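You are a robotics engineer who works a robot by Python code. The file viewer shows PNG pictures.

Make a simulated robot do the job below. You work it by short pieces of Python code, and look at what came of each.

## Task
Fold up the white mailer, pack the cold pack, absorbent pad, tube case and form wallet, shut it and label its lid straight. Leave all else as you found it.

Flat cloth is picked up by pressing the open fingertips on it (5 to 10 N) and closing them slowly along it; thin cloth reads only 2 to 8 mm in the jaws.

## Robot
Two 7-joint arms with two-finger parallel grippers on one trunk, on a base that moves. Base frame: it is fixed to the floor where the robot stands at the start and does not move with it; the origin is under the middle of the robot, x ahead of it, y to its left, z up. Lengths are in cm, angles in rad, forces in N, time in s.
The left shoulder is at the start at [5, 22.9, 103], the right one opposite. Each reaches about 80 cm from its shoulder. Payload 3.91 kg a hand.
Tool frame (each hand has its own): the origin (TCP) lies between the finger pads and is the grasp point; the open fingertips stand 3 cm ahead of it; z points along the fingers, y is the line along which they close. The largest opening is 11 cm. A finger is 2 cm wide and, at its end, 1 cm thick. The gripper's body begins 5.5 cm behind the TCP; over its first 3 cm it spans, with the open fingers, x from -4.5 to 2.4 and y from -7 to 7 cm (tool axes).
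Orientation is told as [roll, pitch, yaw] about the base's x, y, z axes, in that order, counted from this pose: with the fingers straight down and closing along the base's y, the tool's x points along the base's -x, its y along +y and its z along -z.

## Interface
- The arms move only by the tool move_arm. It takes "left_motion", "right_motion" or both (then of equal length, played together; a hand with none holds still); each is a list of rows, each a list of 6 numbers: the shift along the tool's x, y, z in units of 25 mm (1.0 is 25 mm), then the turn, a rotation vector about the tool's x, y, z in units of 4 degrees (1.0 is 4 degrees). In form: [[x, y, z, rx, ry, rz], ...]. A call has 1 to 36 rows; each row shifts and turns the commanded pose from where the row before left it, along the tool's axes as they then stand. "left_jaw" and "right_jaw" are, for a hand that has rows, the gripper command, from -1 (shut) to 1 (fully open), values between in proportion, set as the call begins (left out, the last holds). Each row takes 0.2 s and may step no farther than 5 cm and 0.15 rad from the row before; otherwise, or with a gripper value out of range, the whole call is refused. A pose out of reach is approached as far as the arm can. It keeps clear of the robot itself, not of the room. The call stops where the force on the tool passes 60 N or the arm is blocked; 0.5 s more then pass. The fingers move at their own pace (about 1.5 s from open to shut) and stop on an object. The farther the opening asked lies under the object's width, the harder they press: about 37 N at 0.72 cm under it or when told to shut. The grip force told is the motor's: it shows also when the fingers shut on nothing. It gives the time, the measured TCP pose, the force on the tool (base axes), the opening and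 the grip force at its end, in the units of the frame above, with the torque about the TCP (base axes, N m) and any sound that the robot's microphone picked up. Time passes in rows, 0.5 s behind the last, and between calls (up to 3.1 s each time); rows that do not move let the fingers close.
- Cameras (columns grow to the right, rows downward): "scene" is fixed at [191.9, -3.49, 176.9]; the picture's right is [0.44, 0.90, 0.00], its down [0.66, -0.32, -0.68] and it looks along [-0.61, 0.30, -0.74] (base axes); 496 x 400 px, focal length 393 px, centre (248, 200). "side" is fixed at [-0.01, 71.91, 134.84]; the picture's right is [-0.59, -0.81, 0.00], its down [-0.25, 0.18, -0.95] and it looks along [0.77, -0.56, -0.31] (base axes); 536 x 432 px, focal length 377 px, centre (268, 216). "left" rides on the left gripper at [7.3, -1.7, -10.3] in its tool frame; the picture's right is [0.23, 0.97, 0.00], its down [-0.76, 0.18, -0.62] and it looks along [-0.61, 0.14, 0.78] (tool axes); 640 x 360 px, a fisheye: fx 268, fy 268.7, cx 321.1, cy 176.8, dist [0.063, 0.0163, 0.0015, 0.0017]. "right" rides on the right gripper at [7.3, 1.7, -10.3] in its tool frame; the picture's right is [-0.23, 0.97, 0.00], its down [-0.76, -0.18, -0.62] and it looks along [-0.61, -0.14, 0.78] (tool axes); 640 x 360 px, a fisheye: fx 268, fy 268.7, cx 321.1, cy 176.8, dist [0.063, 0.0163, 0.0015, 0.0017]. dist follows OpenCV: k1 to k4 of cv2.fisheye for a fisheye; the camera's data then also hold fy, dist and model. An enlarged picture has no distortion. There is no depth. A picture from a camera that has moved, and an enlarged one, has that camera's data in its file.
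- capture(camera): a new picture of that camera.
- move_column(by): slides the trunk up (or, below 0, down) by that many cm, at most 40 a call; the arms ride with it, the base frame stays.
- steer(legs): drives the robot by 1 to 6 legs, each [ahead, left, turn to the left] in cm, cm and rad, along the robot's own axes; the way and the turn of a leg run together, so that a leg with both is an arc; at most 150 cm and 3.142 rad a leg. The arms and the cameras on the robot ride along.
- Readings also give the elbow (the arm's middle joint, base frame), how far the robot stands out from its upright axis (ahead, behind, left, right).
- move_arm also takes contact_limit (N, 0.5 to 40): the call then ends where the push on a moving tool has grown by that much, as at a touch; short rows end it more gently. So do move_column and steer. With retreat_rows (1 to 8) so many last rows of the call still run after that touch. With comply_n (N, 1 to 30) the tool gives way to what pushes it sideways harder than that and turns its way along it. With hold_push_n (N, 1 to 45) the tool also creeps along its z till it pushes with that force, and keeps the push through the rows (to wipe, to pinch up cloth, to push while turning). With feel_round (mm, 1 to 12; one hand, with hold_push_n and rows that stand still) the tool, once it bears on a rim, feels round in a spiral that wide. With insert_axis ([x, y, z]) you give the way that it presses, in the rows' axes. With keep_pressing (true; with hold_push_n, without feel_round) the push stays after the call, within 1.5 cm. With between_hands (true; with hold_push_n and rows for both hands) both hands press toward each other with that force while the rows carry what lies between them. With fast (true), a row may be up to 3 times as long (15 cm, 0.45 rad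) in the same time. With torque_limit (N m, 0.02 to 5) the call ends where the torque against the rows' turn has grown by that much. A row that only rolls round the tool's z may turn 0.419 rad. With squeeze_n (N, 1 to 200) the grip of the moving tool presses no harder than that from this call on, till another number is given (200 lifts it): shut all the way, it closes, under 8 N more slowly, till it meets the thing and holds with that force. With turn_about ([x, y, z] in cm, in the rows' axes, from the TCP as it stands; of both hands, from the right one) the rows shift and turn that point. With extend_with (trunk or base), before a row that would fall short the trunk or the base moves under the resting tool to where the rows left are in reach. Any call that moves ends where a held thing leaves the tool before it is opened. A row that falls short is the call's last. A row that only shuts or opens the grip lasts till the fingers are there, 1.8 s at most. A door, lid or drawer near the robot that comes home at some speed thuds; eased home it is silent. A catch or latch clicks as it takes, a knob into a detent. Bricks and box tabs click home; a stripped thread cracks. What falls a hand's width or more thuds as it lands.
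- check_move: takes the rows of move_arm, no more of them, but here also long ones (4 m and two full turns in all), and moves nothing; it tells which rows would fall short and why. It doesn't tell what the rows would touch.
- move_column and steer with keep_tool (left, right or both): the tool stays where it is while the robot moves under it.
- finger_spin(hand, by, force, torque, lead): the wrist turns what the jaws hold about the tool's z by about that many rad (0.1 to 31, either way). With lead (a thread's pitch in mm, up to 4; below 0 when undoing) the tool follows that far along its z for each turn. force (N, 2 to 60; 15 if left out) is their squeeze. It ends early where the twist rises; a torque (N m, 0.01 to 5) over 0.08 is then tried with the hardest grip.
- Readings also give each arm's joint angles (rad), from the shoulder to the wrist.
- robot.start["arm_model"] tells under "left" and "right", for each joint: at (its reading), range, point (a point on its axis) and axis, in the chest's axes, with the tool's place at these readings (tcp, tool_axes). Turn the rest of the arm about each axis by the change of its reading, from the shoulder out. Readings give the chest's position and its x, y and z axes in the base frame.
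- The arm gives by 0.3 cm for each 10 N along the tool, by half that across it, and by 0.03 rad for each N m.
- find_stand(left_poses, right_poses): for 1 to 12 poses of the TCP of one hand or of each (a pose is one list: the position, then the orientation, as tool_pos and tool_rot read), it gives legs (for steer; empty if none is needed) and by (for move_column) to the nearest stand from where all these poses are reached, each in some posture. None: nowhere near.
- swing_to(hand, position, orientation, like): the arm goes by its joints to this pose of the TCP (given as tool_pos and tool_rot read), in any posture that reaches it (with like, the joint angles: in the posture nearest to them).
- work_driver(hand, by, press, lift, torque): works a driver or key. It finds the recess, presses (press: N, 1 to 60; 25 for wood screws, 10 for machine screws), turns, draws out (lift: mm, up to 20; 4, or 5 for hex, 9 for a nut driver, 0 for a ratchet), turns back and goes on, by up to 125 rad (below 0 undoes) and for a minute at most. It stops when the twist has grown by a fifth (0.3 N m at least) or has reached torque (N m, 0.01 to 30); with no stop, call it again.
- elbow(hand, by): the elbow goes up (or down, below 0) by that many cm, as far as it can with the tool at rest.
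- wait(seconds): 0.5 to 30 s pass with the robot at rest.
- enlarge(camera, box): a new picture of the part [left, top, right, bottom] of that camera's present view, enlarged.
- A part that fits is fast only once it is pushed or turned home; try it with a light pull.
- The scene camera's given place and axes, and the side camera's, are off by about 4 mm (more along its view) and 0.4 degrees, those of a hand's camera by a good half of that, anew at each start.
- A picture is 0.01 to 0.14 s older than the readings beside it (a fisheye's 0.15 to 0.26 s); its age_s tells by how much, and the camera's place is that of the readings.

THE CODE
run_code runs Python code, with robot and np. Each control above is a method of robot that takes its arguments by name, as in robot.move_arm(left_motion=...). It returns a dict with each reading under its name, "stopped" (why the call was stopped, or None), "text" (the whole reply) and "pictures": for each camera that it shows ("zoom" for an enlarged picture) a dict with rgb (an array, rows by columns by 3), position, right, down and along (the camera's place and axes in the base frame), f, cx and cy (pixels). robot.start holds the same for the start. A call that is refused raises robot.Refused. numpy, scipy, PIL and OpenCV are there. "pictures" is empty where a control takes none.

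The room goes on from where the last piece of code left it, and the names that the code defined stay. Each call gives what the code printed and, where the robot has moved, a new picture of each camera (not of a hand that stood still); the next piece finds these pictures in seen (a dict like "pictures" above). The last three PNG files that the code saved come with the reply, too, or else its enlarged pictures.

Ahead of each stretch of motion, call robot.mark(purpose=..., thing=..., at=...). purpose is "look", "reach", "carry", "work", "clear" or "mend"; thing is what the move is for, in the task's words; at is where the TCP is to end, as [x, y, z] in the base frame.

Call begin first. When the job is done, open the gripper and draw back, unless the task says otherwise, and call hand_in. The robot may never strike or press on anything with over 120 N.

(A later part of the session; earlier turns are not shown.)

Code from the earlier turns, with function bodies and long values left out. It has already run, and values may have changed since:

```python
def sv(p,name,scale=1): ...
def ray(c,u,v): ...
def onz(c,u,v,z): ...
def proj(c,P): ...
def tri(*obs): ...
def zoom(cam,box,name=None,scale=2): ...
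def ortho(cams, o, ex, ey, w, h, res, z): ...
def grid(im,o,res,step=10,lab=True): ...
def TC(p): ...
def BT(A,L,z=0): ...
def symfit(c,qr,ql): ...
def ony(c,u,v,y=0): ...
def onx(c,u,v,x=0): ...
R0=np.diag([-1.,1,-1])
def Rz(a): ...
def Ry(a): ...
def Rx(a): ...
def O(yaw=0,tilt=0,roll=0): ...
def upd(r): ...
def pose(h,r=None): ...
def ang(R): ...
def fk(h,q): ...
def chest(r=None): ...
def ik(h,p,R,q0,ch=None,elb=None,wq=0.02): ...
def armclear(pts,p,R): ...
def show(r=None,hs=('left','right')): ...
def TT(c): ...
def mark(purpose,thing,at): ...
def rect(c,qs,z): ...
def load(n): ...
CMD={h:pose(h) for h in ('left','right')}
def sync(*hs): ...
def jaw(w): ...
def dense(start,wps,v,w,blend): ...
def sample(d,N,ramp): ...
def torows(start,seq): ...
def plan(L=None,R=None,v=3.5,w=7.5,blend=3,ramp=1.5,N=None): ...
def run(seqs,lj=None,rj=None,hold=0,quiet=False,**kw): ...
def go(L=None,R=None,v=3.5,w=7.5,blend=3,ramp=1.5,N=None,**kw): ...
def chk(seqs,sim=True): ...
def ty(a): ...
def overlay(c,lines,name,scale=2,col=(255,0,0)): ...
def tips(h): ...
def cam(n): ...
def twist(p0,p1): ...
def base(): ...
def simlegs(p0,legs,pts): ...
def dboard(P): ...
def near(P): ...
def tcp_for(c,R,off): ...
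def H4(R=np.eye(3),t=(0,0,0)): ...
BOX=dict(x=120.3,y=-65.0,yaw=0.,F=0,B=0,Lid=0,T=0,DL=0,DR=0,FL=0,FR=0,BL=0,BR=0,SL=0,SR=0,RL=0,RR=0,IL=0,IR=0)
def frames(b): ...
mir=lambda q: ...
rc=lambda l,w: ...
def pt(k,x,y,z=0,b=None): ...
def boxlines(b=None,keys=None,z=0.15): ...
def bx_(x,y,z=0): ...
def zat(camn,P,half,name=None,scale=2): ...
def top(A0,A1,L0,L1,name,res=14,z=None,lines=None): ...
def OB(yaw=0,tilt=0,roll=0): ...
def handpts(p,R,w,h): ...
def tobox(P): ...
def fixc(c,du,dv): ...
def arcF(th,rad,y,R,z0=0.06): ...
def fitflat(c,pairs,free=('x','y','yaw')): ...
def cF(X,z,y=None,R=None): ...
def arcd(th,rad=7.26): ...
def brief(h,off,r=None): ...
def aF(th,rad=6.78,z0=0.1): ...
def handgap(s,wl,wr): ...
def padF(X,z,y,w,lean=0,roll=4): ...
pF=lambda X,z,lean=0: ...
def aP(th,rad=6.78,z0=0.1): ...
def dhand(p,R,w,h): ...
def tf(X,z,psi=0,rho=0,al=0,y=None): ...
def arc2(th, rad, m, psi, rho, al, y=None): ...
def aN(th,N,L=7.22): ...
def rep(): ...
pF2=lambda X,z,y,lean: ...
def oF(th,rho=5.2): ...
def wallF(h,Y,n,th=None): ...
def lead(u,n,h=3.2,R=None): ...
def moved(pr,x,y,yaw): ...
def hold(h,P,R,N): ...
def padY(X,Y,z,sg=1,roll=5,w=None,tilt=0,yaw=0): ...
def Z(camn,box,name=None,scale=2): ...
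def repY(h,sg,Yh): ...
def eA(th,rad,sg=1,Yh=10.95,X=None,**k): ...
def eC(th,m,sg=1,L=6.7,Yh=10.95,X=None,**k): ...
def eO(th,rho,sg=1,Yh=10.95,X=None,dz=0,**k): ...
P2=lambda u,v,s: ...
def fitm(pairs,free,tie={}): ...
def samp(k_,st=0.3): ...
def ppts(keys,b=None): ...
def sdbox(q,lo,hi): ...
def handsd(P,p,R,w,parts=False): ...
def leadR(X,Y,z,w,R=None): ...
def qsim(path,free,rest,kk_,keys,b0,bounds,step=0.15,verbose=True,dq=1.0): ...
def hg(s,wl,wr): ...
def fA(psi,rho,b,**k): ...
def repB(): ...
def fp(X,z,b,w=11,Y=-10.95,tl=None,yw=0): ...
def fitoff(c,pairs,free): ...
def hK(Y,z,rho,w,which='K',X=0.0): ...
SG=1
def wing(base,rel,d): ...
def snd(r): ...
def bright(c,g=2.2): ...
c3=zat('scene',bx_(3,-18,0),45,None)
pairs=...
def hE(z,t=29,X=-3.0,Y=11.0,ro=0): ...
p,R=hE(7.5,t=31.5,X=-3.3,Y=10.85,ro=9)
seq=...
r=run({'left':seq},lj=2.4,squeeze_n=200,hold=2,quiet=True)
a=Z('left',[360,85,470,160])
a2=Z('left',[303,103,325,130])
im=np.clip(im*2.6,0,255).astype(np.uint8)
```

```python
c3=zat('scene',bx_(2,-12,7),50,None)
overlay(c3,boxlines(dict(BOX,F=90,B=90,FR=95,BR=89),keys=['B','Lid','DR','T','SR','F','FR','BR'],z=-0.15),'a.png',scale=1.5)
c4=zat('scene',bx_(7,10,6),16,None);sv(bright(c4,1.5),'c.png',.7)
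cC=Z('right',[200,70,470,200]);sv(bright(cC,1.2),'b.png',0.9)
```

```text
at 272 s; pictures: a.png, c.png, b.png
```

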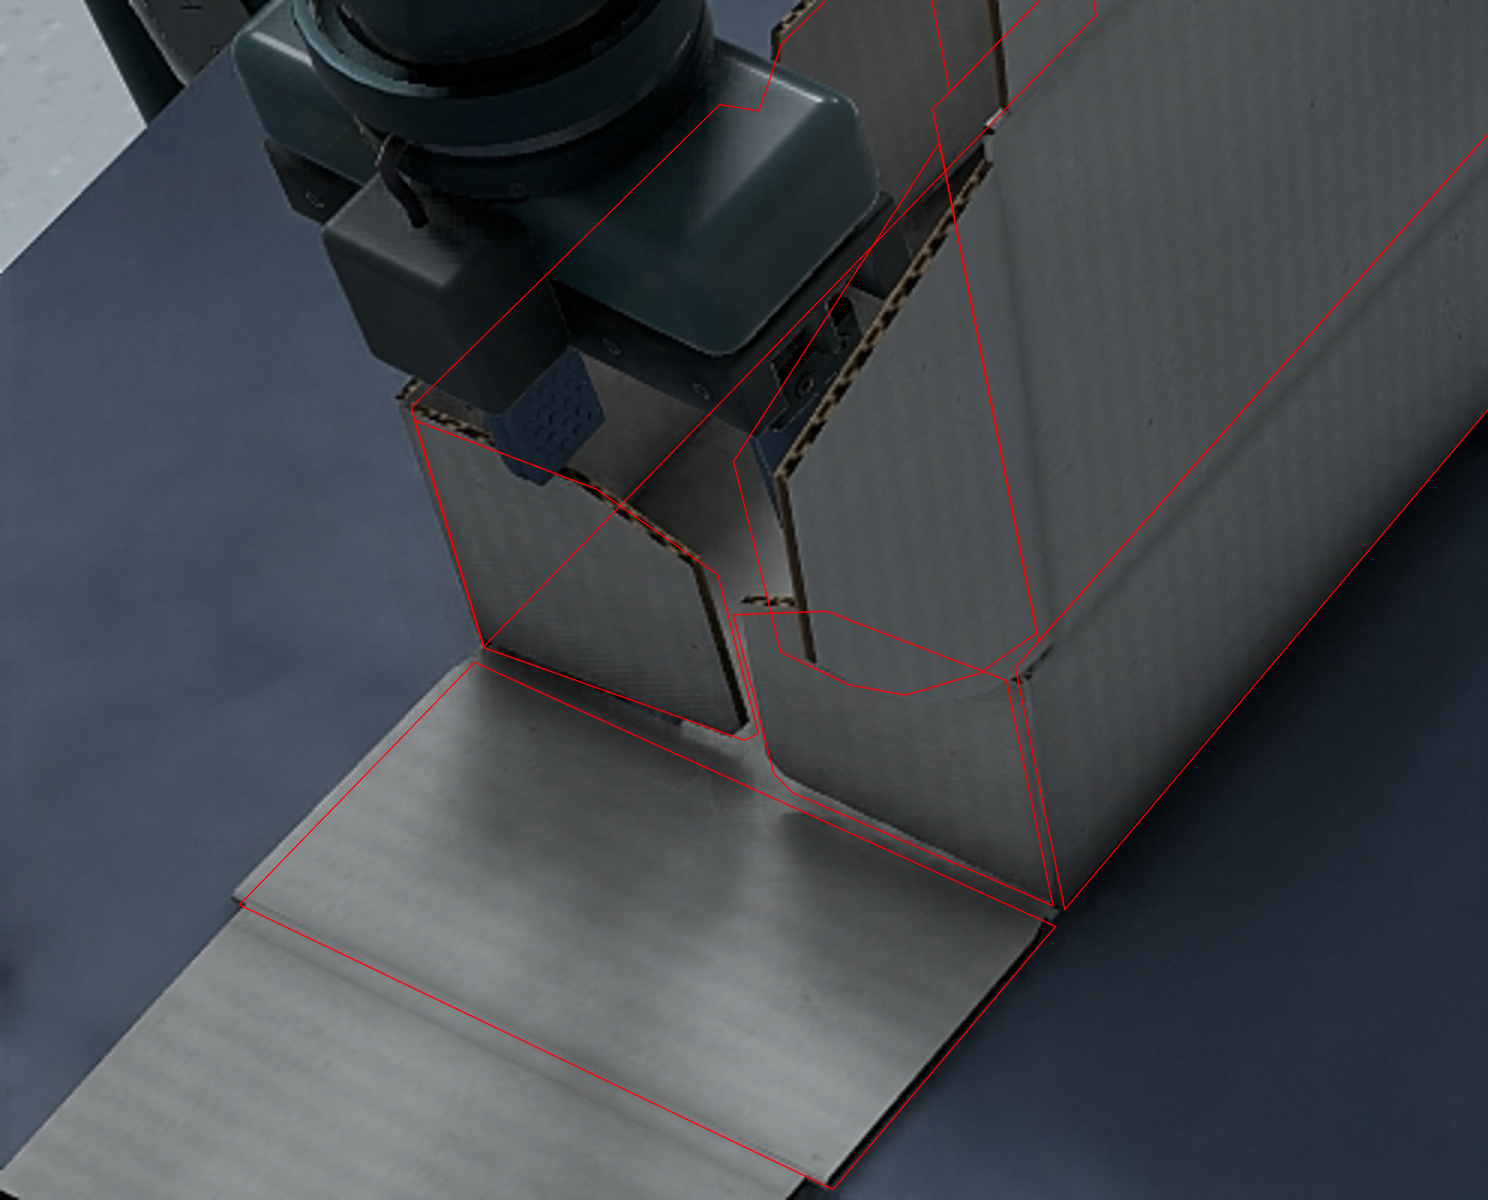

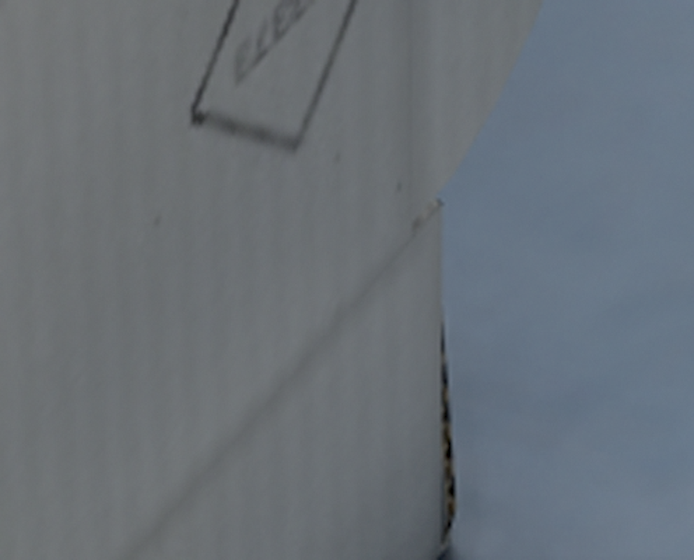

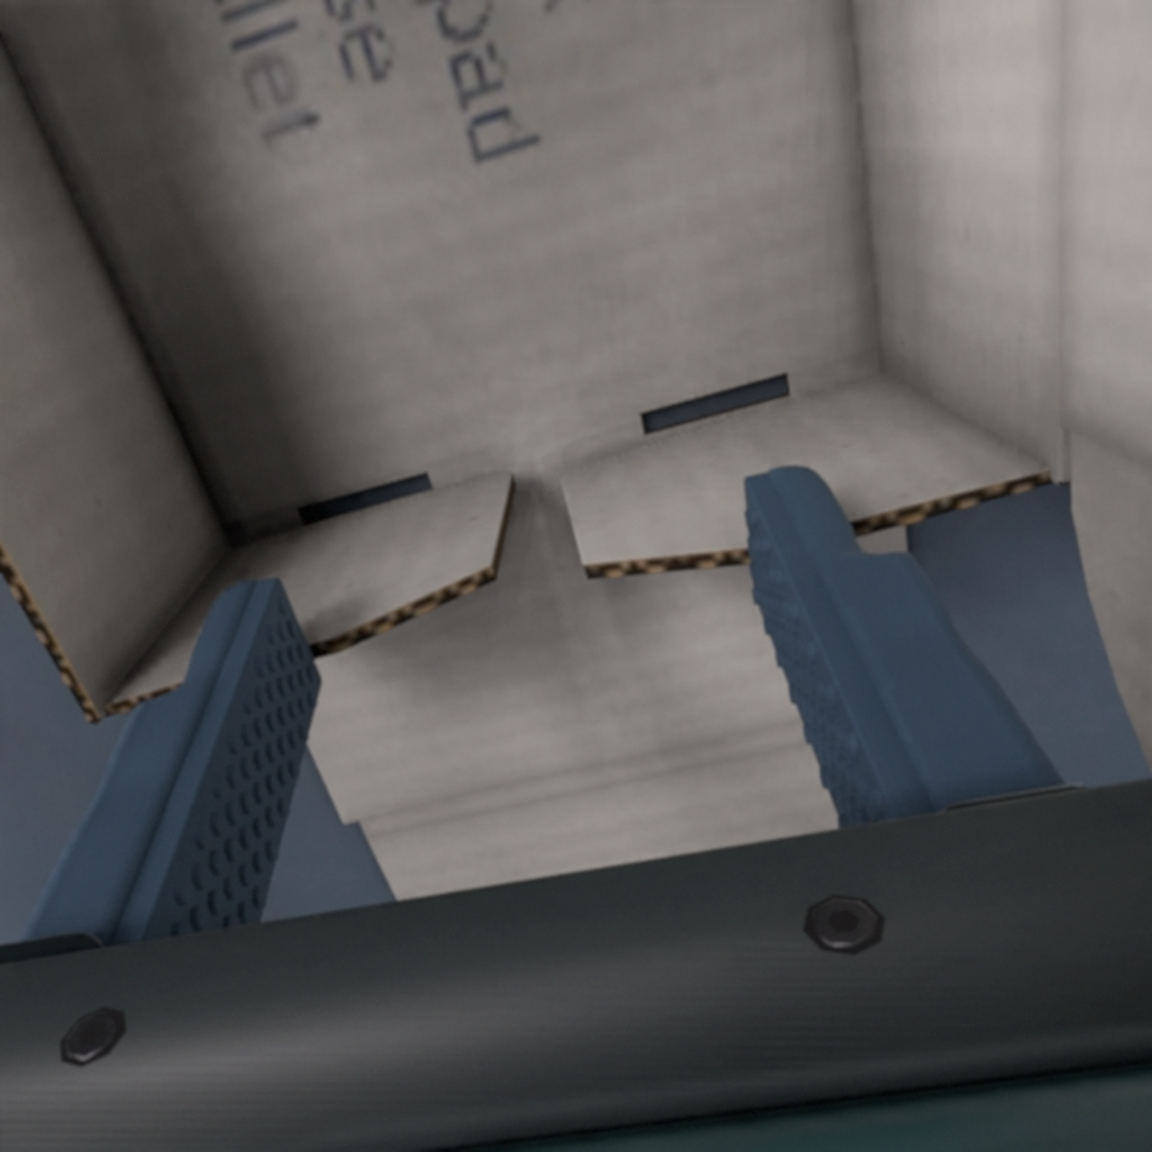

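```python
sync('right');pR,RR_=CMD['right'];B_=Rz(BOX['yaw'])
mark('work','white mailer: back and front walls',pR)
r=run({'right':[(pR+B_@[-0.03,0,-0.3],RR_),(pR+B_@[-0.06,0,-0.62],RR_)]},quiet=True);repB()
r=run({'right':[(pR+B_@[-0.06,0,-0.7],RR_)]},rj=6.32,quiet=True);repB()
seq=[hE(z,t=t,X=X,Y=Y,ro=ro) for z,t,X,Y,ro in ((5.8,33.5,-3.2,11.35,9.2),(5.5,34,-3.2,11.47,9.3),(5.2,34.5,-3.2,11.58,9.4),(4.95,35,-3.2,11.68,9.5),(4.75,35.5,-3.2,11.75,9.6))]
mark('work','white mailer: left inner wall',hE(7.4)[0])
r=run({'left':seq},hold=3,quiet=True);brief('left',[2.4,0,-5.5]);print(snd(r),r['left_grip_force'],tobox(pose('left')[0]+pose('left')[1]@[1,-1.2,3]));repB()
a=Z('left',[355,100,465,180]);sv(a,'a.png',0.7)
a2=Z('left',[295,180,385,245]);sv(bright(a2,1.6),'b.png',0.7)
```

```text
far [  3.13 -10.63   7.1 ] near [ -3.41 -10.33   7.01] psi 120.1 rad 8.03 N 35.2 T 19.0 F [-1.16 -2.49 40.  ] M [-0.14  0.04 -0.05] w 6.54 
 far [  2.94 -10.64   6.99] near [ -3.11 -10.36   6.9 ] psi 121.6 rad 8.03 N 33.3 T 21.2 F [ 0.6  -1.05 39.5 ] M [-0.1   0.03 -0.01] w 6.06 
left at [-3.23 10.81  7.31] cmd [-3.2  11.75  4.75] F [ 3.23 -8.21 43.  ] M [-0.58  2.33 -0.18] w 2.58  []
[] 5.1 [ 2.53 10.21  0.82]
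 far [  2.98 -10.64   7.  ] near [ -3.14 -10.35   6.9 ] psi 121.4 rad 8.02 N 30.0 T 20.9 F [ 2.19 -0.21 36.5 ] M [-0.07  0.02 -0.07] w 6.12
at 275 s; pictures: scene, right, side, a.png, b.png
```

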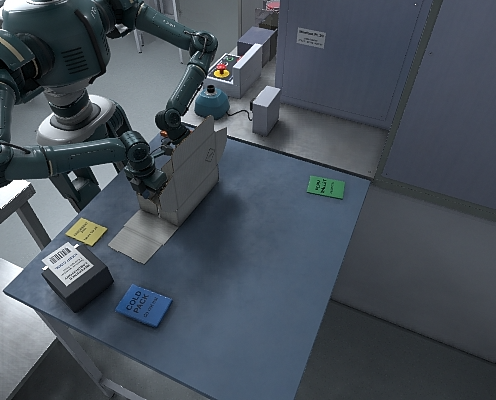

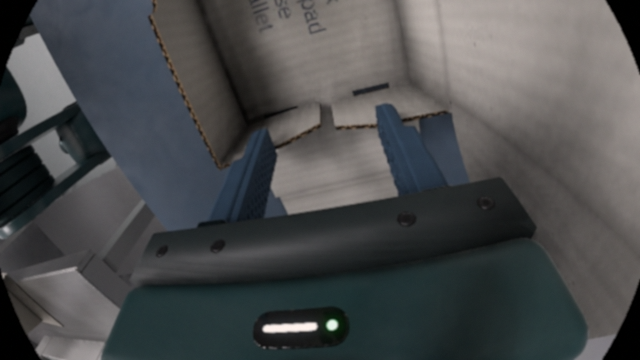

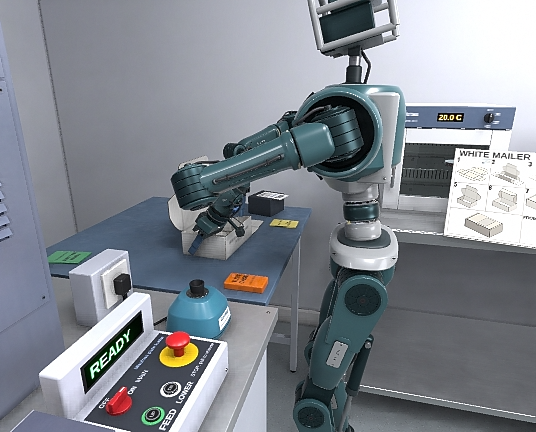

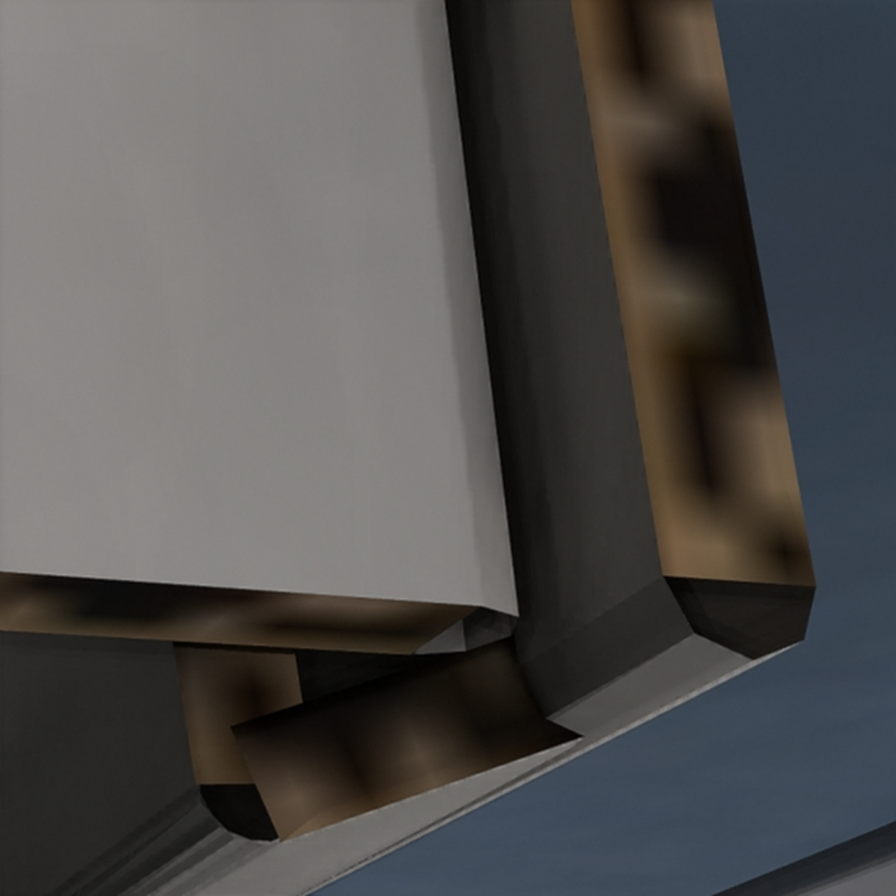

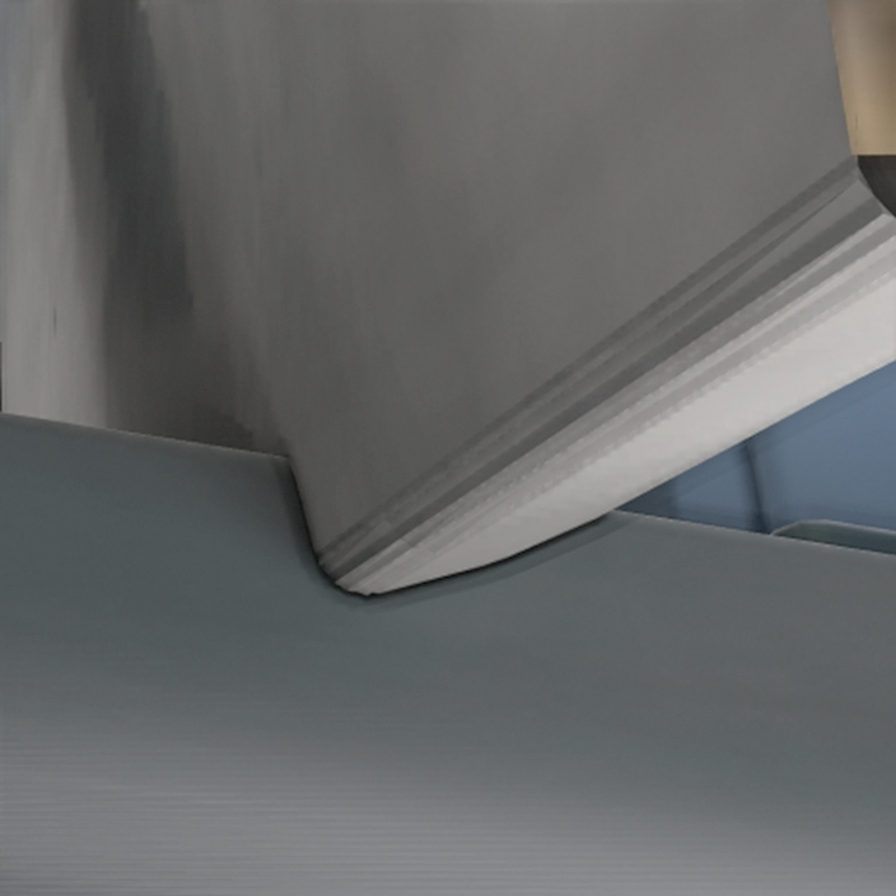

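```python
pR,RR_=CMD['right']
seq=[hE(z,t=t,X=-3.2,Y=Y,ro=ro) for z,t,Y,ro in ((5.15,35,11.65,9.8),(5.5,34.5,11.55,10.5),(5.55,34.5,11.55,11.5),(5.55,34.5,11.55,12.5),(5.55,34.5,11.55,13.5),(5.55,34.5,11.55,14.5),(5.55,34.5,11.55,15.5),(5.55,34.5,11.55,16.5))]
mark('work','white mailer: left inner wall',hE(7.4)[0])
r=run({'left':seq,'right':[(pR+[0,0,0.4],RR_)]+[(pR+[0,0,0.8],RR_)]*(len(seq)-1)},hold=3,quiet=True);brief('left',[2.4,0,-5.5]);print(snd(r),r['left_grip_force'],tobox(pose('left')[0]+pose('left')[1]@[1,-r['left_grip_width']/2,3]),ang(pose('left')[1]));repB()
a=Z('left',[355,100,465,180]);sv(a,'a.png',0.7)
a2=Z('left',[295,180,385,245]);sv(bright(a2,1.6),'b.png',0.7)
c3=zat('scene',bx_(3,-18,0),45,None);overlay(c3,boxlines(keys=['SR','RR','IR']),'c.png',scale=1)
```

```text
left at [-3.17 10.69  7.38] cmd [-3.2  11.55  5.55] F [  2.53 -10.4   30.3 ] M [-1.13  1.81 -0.55] w 2.71  ['heard: click, click']
['heard: click, click'] 10.2 [ 2.55 10.61  0.79] [-14.23  31.23  15.58]
 far [  2.96 -10.67   7.02] near [ -3.26 -10.37   6.97] psi 121.4 rad 8.05 N 16.9 T 15.5 F [ 4.44  0.88 22.5 ] M [-0.04  0.09 -0.02] w 6.23
at 278 s; pictures: scene, left, side, a.png, b.png, c.png
```

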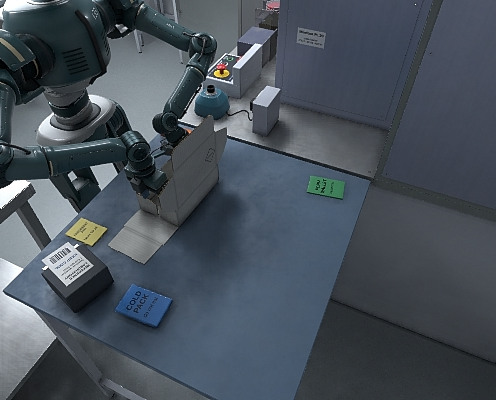

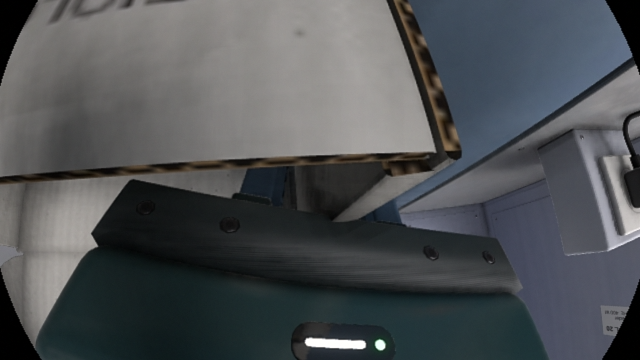

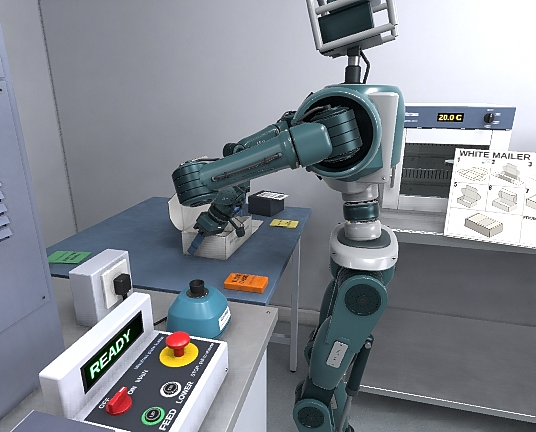

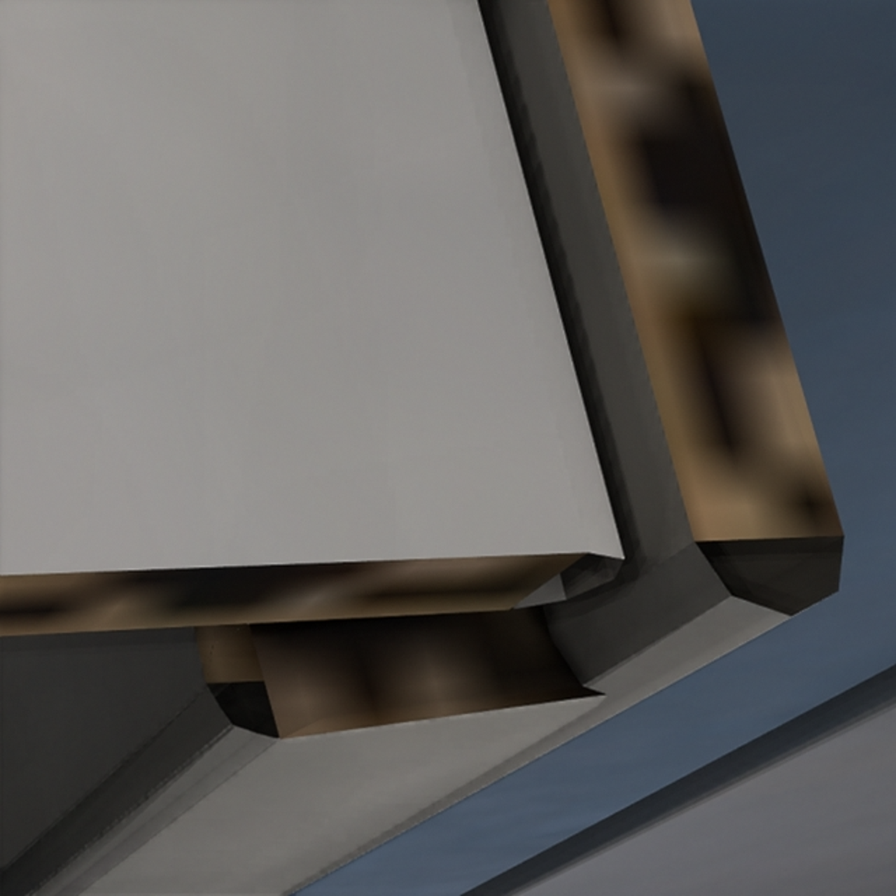

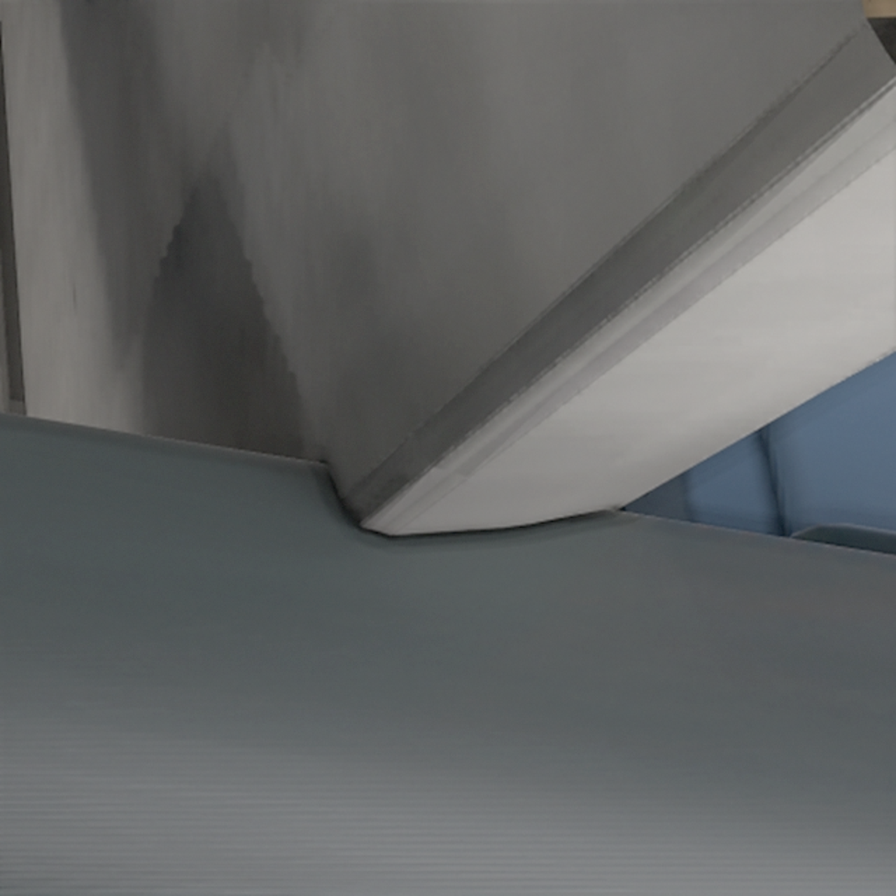

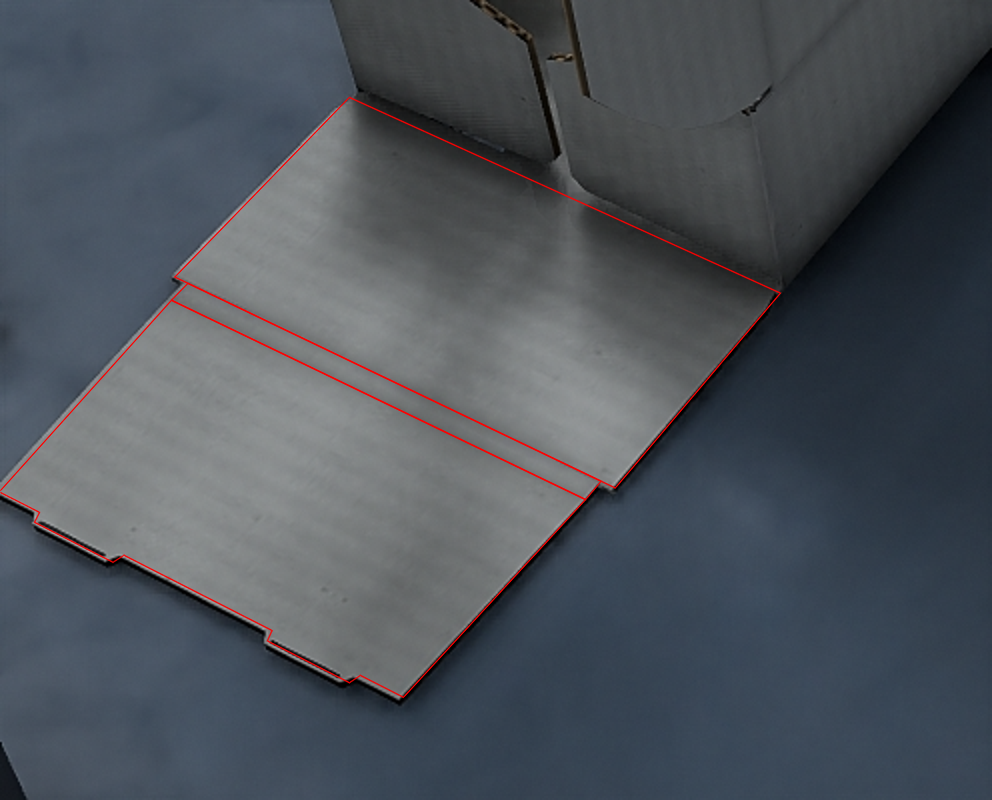

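```python
BOX.update(SL=90,RL=87,IL=93,FL=90,BL=90,F=88,B=88)
pR,RR_=CMD['right']
sL=[hE(z,t=t,X=-3.15,Y=Y,ro=ro) for z,t,Y,ro in ((6.3,34,11.25,13),(7.2,33,10.95,9.5),(8.1,31,10.85,6),(8.8,27,10.85,3))]
sR=[(pR+[0,0,z],RR_) for z in (0.6,1.6,2.8,4.0)]
mark('clear','white mailer: left inner wall',sL[-1][0])
r=run({'left':sL,'right':sR},quiet=True);print(snd(r));sync('right');brief('left',[0,0,3]);brief('right',[0,0,3])
c3=zat('scene',bx_(3,-18,0),45,None);overlay(c3,boxlines(keys=['SR','RR','IR','FR','BR']),'c.png',scale=1.3)
sv(cam('left'),'a.png',1.5)
```

```text
[]
left at [ 2.69 11.15  2.36] cmd [ 2.85 11.19  2.32] F [-0.59 -0.31 -0.1 ] M [-0.01 -0.02 -0.01] w 2.41  []
right at [ -0.51 -10.62   9.78] cmd [ -0.51 -10.62   9.78] F [0.56 0.09 0.2 ] M [-0.03 -0.02 -0.02] w 6.28  []
at 280 s; pictures: scene, right, left, side, c.png, a.png
```

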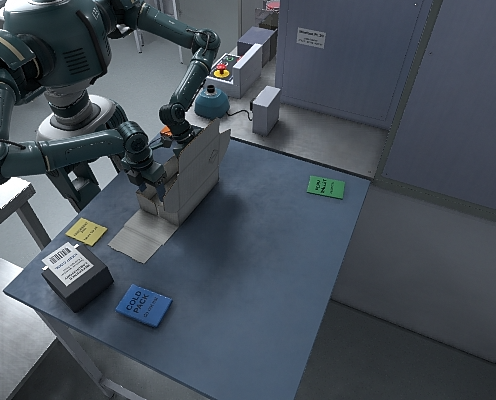

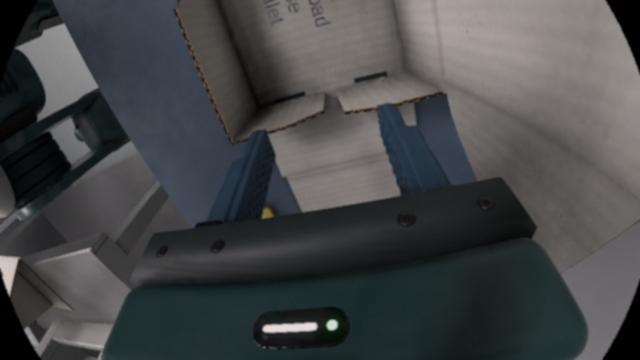

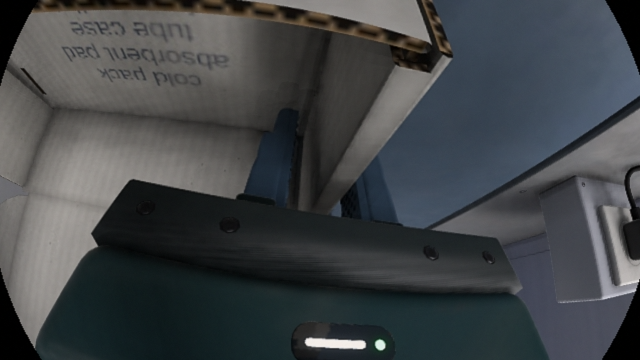

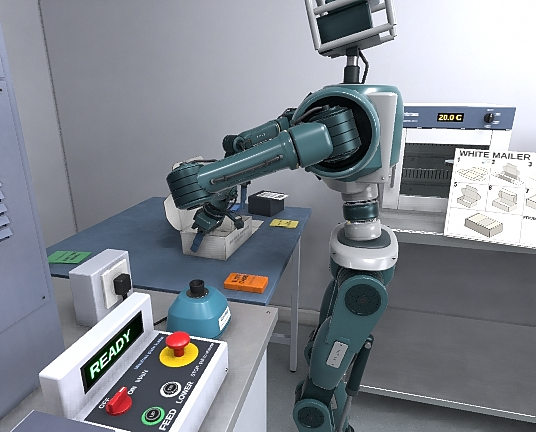

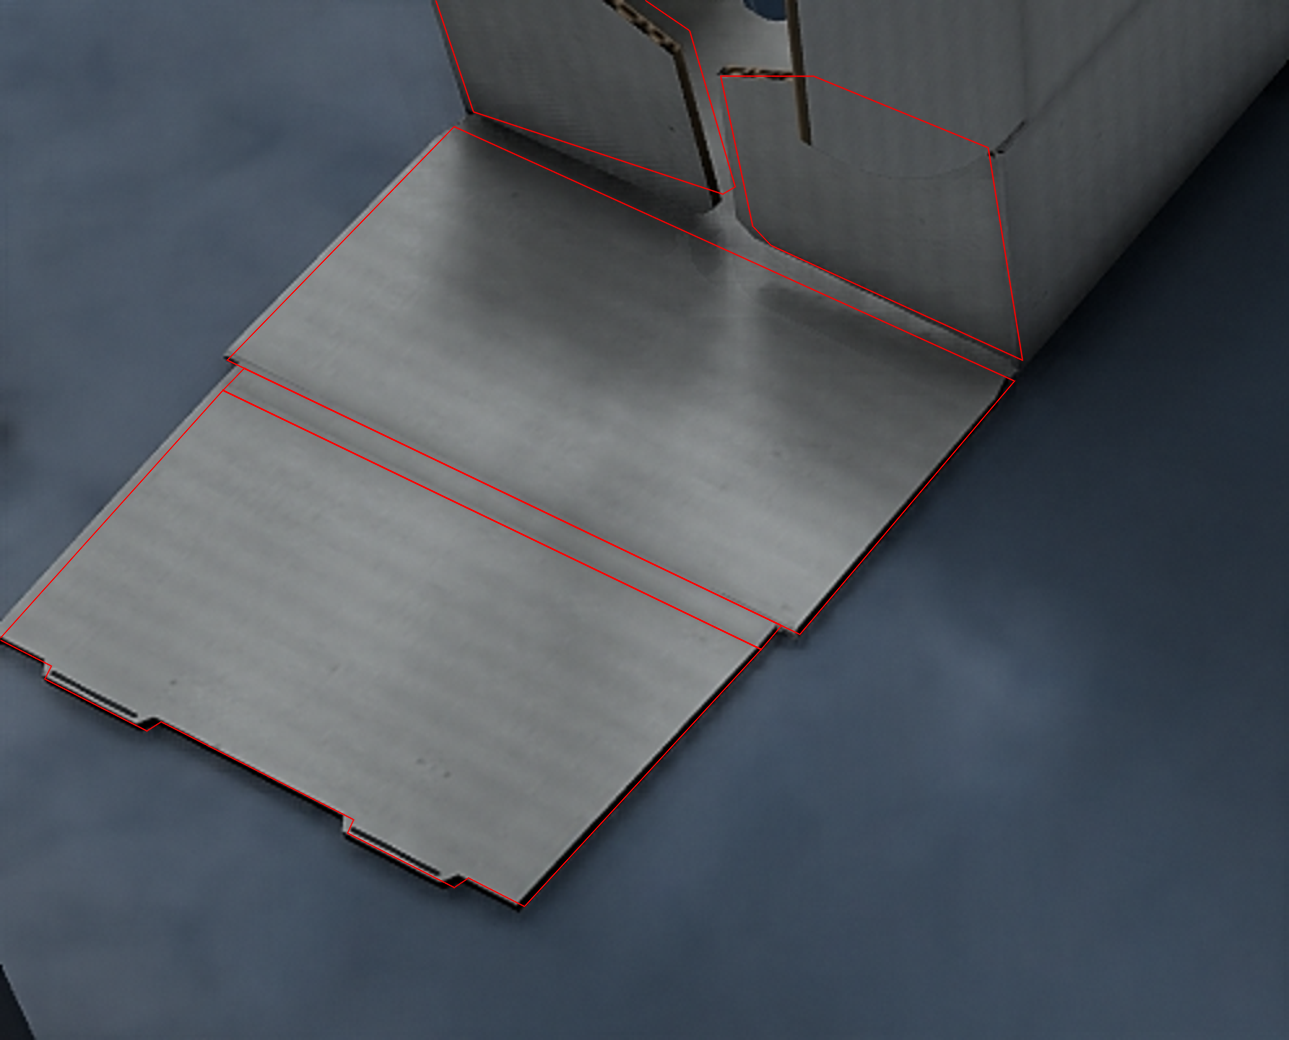

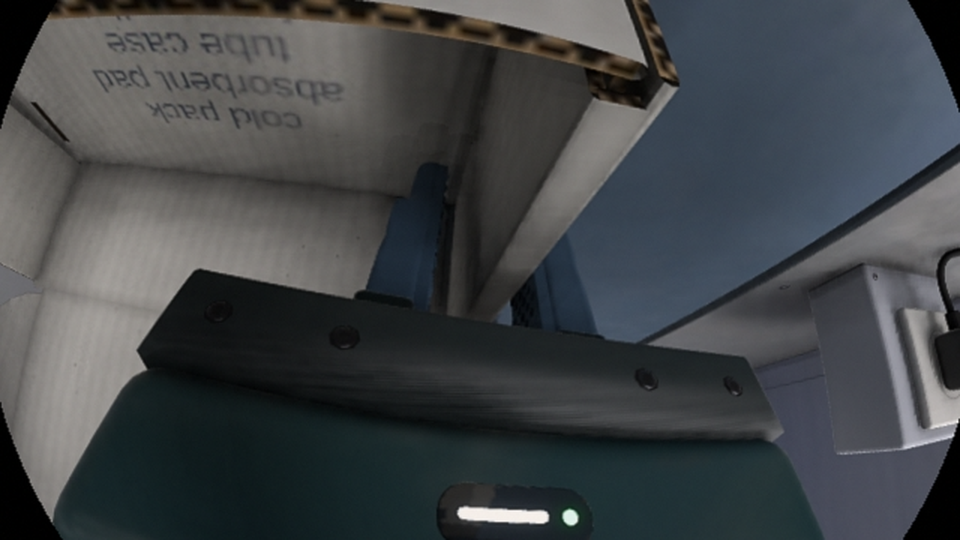

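```python
import inspect
print(BOX)
show()
```

```text
{'x': 90.99186192876275, 'y': -54.705420337710926, 'yaw': -3.577789238314711, 'F': 88, 'B': 88, 'Lid': 0.0, 'T': 0.0, 'DL': 0.0, 'DR': 0.0, 'FL': 90, 'FR': 95.0, 'BL': 90, 'BR': 89.0, 'SL': 90, 'SR': 0.0, 'RL': 87, 'RR': 0.0, 'IL': 93, 'IR': 0.0}
t 279.7 stopped: None chest [ 47.83 -45.97 126.48] hd 1.4
  left tcp [ 93.01 -43.77  91.01] tip [ 94.38 -43.75  88.34] ytr [-5.47 26.87  3.04] F [-0.61 -0.28 -0.1 ] M [-0.01 -0.02 -0.01] w 2.41 0.1
     q [ 1.22  0.29 -1.78  1.73 -2.45  1.33 -1.61] elb [ 80.39 -15.32 115.74] clr [93.5 94.2 94.5 95.5]
  right tcp [ 89.8  -65.56  98.75] tip [ 89.82 -65.27  95.76] ytr [-96.28  -5.56  -0.29] F [0.56 0.06 0.2 ] M [-0.03 -0.02 -0.02] w 6.28 0.1
     q [ 1.44  0.94 -1.71  1.96 -1.69  1.29 -0.41] elb [ 73.63 -92.14 123.67] clr [93.5 94.2 94.5 95.5]
at 280 s; pictures: none, as the robot has not moved
```

```python
import linecache,re
ks=sorted([k for k in linecache.cache if re.match(r'code\d+$',k)],key=lambda k:int(k[4:]))
print(ks[-60:])
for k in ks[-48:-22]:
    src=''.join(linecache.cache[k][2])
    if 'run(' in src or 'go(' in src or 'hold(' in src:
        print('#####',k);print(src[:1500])
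for n in ('scene','side'):
    c=cam(n)
zat('scene',bx_(0,-5,5),32,'a.png');zat('side',bx_(0,-5,5),32,'b.png')
```

```text
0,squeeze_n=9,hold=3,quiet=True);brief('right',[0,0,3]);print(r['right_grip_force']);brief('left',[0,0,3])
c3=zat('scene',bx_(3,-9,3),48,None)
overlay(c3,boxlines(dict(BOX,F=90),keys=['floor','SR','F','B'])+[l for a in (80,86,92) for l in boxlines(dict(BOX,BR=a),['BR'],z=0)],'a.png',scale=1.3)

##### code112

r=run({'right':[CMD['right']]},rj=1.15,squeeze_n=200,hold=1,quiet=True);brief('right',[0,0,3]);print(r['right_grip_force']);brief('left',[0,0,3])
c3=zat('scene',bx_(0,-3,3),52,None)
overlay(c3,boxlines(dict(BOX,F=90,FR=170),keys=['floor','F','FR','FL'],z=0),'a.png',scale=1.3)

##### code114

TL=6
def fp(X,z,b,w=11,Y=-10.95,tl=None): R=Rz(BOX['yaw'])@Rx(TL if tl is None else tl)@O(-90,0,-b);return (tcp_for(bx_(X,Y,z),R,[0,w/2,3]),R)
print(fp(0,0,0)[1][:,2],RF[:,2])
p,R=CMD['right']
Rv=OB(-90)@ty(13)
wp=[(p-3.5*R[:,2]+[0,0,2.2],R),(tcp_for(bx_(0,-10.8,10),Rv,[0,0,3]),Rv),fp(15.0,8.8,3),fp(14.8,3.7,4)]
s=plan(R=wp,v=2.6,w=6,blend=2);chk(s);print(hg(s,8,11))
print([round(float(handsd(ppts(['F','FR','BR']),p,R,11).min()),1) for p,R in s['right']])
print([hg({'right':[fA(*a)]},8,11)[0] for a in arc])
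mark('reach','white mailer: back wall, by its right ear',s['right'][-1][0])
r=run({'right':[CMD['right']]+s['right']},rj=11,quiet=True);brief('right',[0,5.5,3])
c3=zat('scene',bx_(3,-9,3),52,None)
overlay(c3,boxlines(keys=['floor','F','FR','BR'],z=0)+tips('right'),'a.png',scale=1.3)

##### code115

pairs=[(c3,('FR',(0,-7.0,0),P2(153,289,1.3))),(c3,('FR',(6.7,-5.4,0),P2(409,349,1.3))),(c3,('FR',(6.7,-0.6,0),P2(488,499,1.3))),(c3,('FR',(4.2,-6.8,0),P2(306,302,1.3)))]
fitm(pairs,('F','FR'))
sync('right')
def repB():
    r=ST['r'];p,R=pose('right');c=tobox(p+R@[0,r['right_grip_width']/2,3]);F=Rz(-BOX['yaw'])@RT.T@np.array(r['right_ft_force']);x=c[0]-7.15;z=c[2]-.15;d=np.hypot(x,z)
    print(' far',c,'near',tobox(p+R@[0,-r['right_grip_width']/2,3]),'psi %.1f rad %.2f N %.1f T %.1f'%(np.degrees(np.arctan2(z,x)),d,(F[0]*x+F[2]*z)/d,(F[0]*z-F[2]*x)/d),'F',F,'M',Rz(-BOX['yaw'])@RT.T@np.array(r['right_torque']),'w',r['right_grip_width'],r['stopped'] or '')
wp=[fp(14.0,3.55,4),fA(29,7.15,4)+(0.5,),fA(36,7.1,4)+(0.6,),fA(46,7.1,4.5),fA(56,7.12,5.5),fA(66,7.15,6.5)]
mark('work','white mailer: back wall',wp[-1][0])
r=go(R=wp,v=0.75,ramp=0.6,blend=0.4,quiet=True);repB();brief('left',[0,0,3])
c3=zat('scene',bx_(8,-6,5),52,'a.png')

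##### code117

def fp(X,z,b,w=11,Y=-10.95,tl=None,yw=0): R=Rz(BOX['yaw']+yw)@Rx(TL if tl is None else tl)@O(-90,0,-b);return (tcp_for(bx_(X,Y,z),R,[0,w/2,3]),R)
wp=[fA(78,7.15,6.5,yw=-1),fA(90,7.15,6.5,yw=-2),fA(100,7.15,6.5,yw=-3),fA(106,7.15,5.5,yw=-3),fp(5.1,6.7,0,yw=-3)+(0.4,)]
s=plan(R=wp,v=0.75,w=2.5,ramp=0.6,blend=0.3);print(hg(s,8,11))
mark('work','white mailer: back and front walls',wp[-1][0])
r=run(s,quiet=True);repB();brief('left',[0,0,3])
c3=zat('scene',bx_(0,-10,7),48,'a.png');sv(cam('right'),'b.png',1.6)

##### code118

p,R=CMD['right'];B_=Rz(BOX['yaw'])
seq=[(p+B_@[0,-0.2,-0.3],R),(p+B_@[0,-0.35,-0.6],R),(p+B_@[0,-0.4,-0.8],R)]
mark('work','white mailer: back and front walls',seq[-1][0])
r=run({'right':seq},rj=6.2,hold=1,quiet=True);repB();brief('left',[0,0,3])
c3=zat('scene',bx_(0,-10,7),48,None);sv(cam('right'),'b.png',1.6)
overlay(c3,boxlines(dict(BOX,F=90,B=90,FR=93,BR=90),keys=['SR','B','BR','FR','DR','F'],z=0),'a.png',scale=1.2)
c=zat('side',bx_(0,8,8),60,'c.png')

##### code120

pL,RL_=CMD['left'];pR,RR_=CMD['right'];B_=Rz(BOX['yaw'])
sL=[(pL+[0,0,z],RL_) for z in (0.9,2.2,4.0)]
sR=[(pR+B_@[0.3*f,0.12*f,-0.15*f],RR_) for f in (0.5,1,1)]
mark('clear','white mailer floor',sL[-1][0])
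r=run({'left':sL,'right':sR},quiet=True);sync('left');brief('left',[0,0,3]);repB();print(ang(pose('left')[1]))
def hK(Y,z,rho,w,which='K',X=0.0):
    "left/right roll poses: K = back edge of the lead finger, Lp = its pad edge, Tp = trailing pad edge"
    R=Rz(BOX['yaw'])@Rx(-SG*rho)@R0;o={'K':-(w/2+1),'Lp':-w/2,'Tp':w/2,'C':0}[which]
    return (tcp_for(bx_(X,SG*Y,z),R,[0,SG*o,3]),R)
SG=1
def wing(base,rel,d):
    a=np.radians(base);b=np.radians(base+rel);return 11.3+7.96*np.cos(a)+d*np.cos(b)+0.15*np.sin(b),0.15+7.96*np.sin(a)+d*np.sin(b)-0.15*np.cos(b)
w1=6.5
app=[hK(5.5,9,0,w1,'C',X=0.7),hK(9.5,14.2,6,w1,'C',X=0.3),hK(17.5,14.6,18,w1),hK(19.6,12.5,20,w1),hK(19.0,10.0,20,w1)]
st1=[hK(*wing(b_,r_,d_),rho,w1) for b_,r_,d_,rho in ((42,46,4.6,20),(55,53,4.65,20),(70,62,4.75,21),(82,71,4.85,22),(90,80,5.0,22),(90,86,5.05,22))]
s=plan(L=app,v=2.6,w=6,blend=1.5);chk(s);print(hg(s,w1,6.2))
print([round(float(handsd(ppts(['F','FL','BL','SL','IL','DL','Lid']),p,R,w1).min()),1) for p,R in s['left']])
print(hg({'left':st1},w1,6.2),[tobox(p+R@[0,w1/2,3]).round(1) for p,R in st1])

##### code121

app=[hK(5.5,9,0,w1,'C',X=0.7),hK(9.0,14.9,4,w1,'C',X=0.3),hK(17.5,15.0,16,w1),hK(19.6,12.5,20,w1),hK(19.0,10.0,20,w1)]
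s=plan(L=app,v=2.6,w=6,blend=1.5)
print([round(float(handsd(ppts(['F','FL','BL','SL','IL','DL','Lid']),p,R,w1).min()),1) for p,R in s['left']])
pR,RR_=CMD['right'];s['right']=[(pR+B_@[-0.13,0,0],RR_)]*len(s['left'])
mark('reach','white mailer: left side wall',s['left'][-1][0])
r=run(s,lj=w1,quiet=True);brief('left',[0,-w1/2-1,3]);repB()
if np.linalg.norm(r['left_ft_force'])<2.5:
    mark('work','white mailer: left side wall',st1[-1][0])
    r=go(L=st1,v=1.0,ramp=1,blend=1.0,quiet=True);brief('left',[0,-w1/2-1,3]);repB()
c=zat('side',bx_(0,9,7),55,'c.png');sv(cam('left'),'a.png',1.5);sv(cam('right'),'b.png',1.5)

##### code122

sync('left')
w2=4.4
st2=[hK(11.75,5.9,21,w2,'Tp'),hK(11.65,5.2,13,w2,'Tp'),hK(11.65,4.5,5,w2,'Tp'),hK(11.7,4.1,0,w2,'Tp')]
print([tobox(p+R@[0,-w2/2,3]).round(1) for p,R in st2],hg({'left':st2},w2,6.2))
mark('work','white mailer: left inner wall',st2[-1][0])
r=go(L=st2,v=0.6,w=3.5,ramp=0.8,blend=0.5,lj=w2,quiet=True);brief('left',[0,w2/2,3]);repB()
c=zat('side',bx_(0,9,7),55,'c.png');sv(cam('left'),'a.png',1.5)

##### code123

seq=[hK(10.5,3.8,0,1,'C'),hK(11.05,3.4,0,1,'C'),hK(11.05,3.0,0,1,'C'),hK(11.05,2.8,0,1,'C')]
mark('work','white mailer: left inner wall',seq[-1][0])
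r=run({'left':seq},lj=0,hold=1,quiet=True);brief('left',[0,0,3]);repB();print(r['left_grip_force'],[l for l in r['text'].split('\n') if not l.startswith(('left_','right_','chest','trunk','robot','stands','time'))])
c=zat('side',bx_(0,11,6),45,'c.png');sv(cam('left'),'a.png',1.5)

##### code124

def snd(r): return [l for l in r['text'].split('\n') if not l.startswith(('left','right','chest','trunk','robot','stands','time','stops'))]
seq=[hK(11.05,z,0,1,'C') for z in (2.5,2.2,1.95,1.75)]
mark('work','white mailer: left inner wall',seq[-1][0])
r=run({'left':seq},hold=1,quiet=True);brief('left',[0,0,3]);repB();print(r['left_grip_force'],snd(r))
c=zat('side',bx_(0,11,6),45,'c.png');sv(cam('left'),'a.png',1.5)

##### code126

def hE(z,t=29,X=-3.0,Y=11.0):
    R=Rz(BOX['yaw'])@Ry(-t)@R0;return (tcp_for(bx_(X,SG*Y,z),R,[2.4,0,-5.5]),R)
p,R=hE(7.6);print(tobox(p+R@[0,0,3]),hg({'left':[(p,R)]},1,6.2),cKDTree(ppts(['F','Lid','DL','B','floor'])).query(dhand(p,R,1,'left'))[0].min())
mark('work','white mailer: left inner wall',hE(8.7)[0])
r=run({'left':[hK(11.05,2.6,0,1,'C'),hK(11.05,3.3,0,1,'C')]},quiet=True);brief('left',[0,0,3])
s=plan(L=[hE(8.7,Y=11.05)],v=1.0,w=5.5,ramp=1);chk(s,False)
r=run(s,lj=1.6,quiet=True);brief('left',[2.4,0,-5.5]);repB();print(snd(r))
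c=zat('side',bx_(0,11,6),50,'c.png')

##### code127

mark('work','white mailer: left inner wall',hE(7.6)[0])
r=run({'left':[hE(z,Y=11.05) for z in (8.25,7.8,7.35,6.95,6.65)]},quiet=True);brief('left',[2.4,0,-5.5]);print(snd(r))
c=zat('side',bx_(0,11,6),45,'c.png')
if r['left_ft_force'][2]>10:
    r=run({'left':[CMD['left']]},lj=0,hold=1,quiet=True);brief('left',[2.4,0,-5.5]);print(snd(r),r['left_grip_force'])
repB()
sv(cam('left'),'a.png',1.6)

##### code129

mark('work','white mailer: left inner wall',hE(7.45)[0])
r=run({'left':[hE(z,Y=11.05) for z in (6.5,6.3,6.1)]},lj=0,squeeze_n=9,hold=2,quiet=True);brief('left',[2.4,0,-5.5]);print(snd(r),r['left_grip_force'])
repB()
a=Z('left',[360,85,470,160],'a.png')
at 280 s; pictures: a.png, b.png
```

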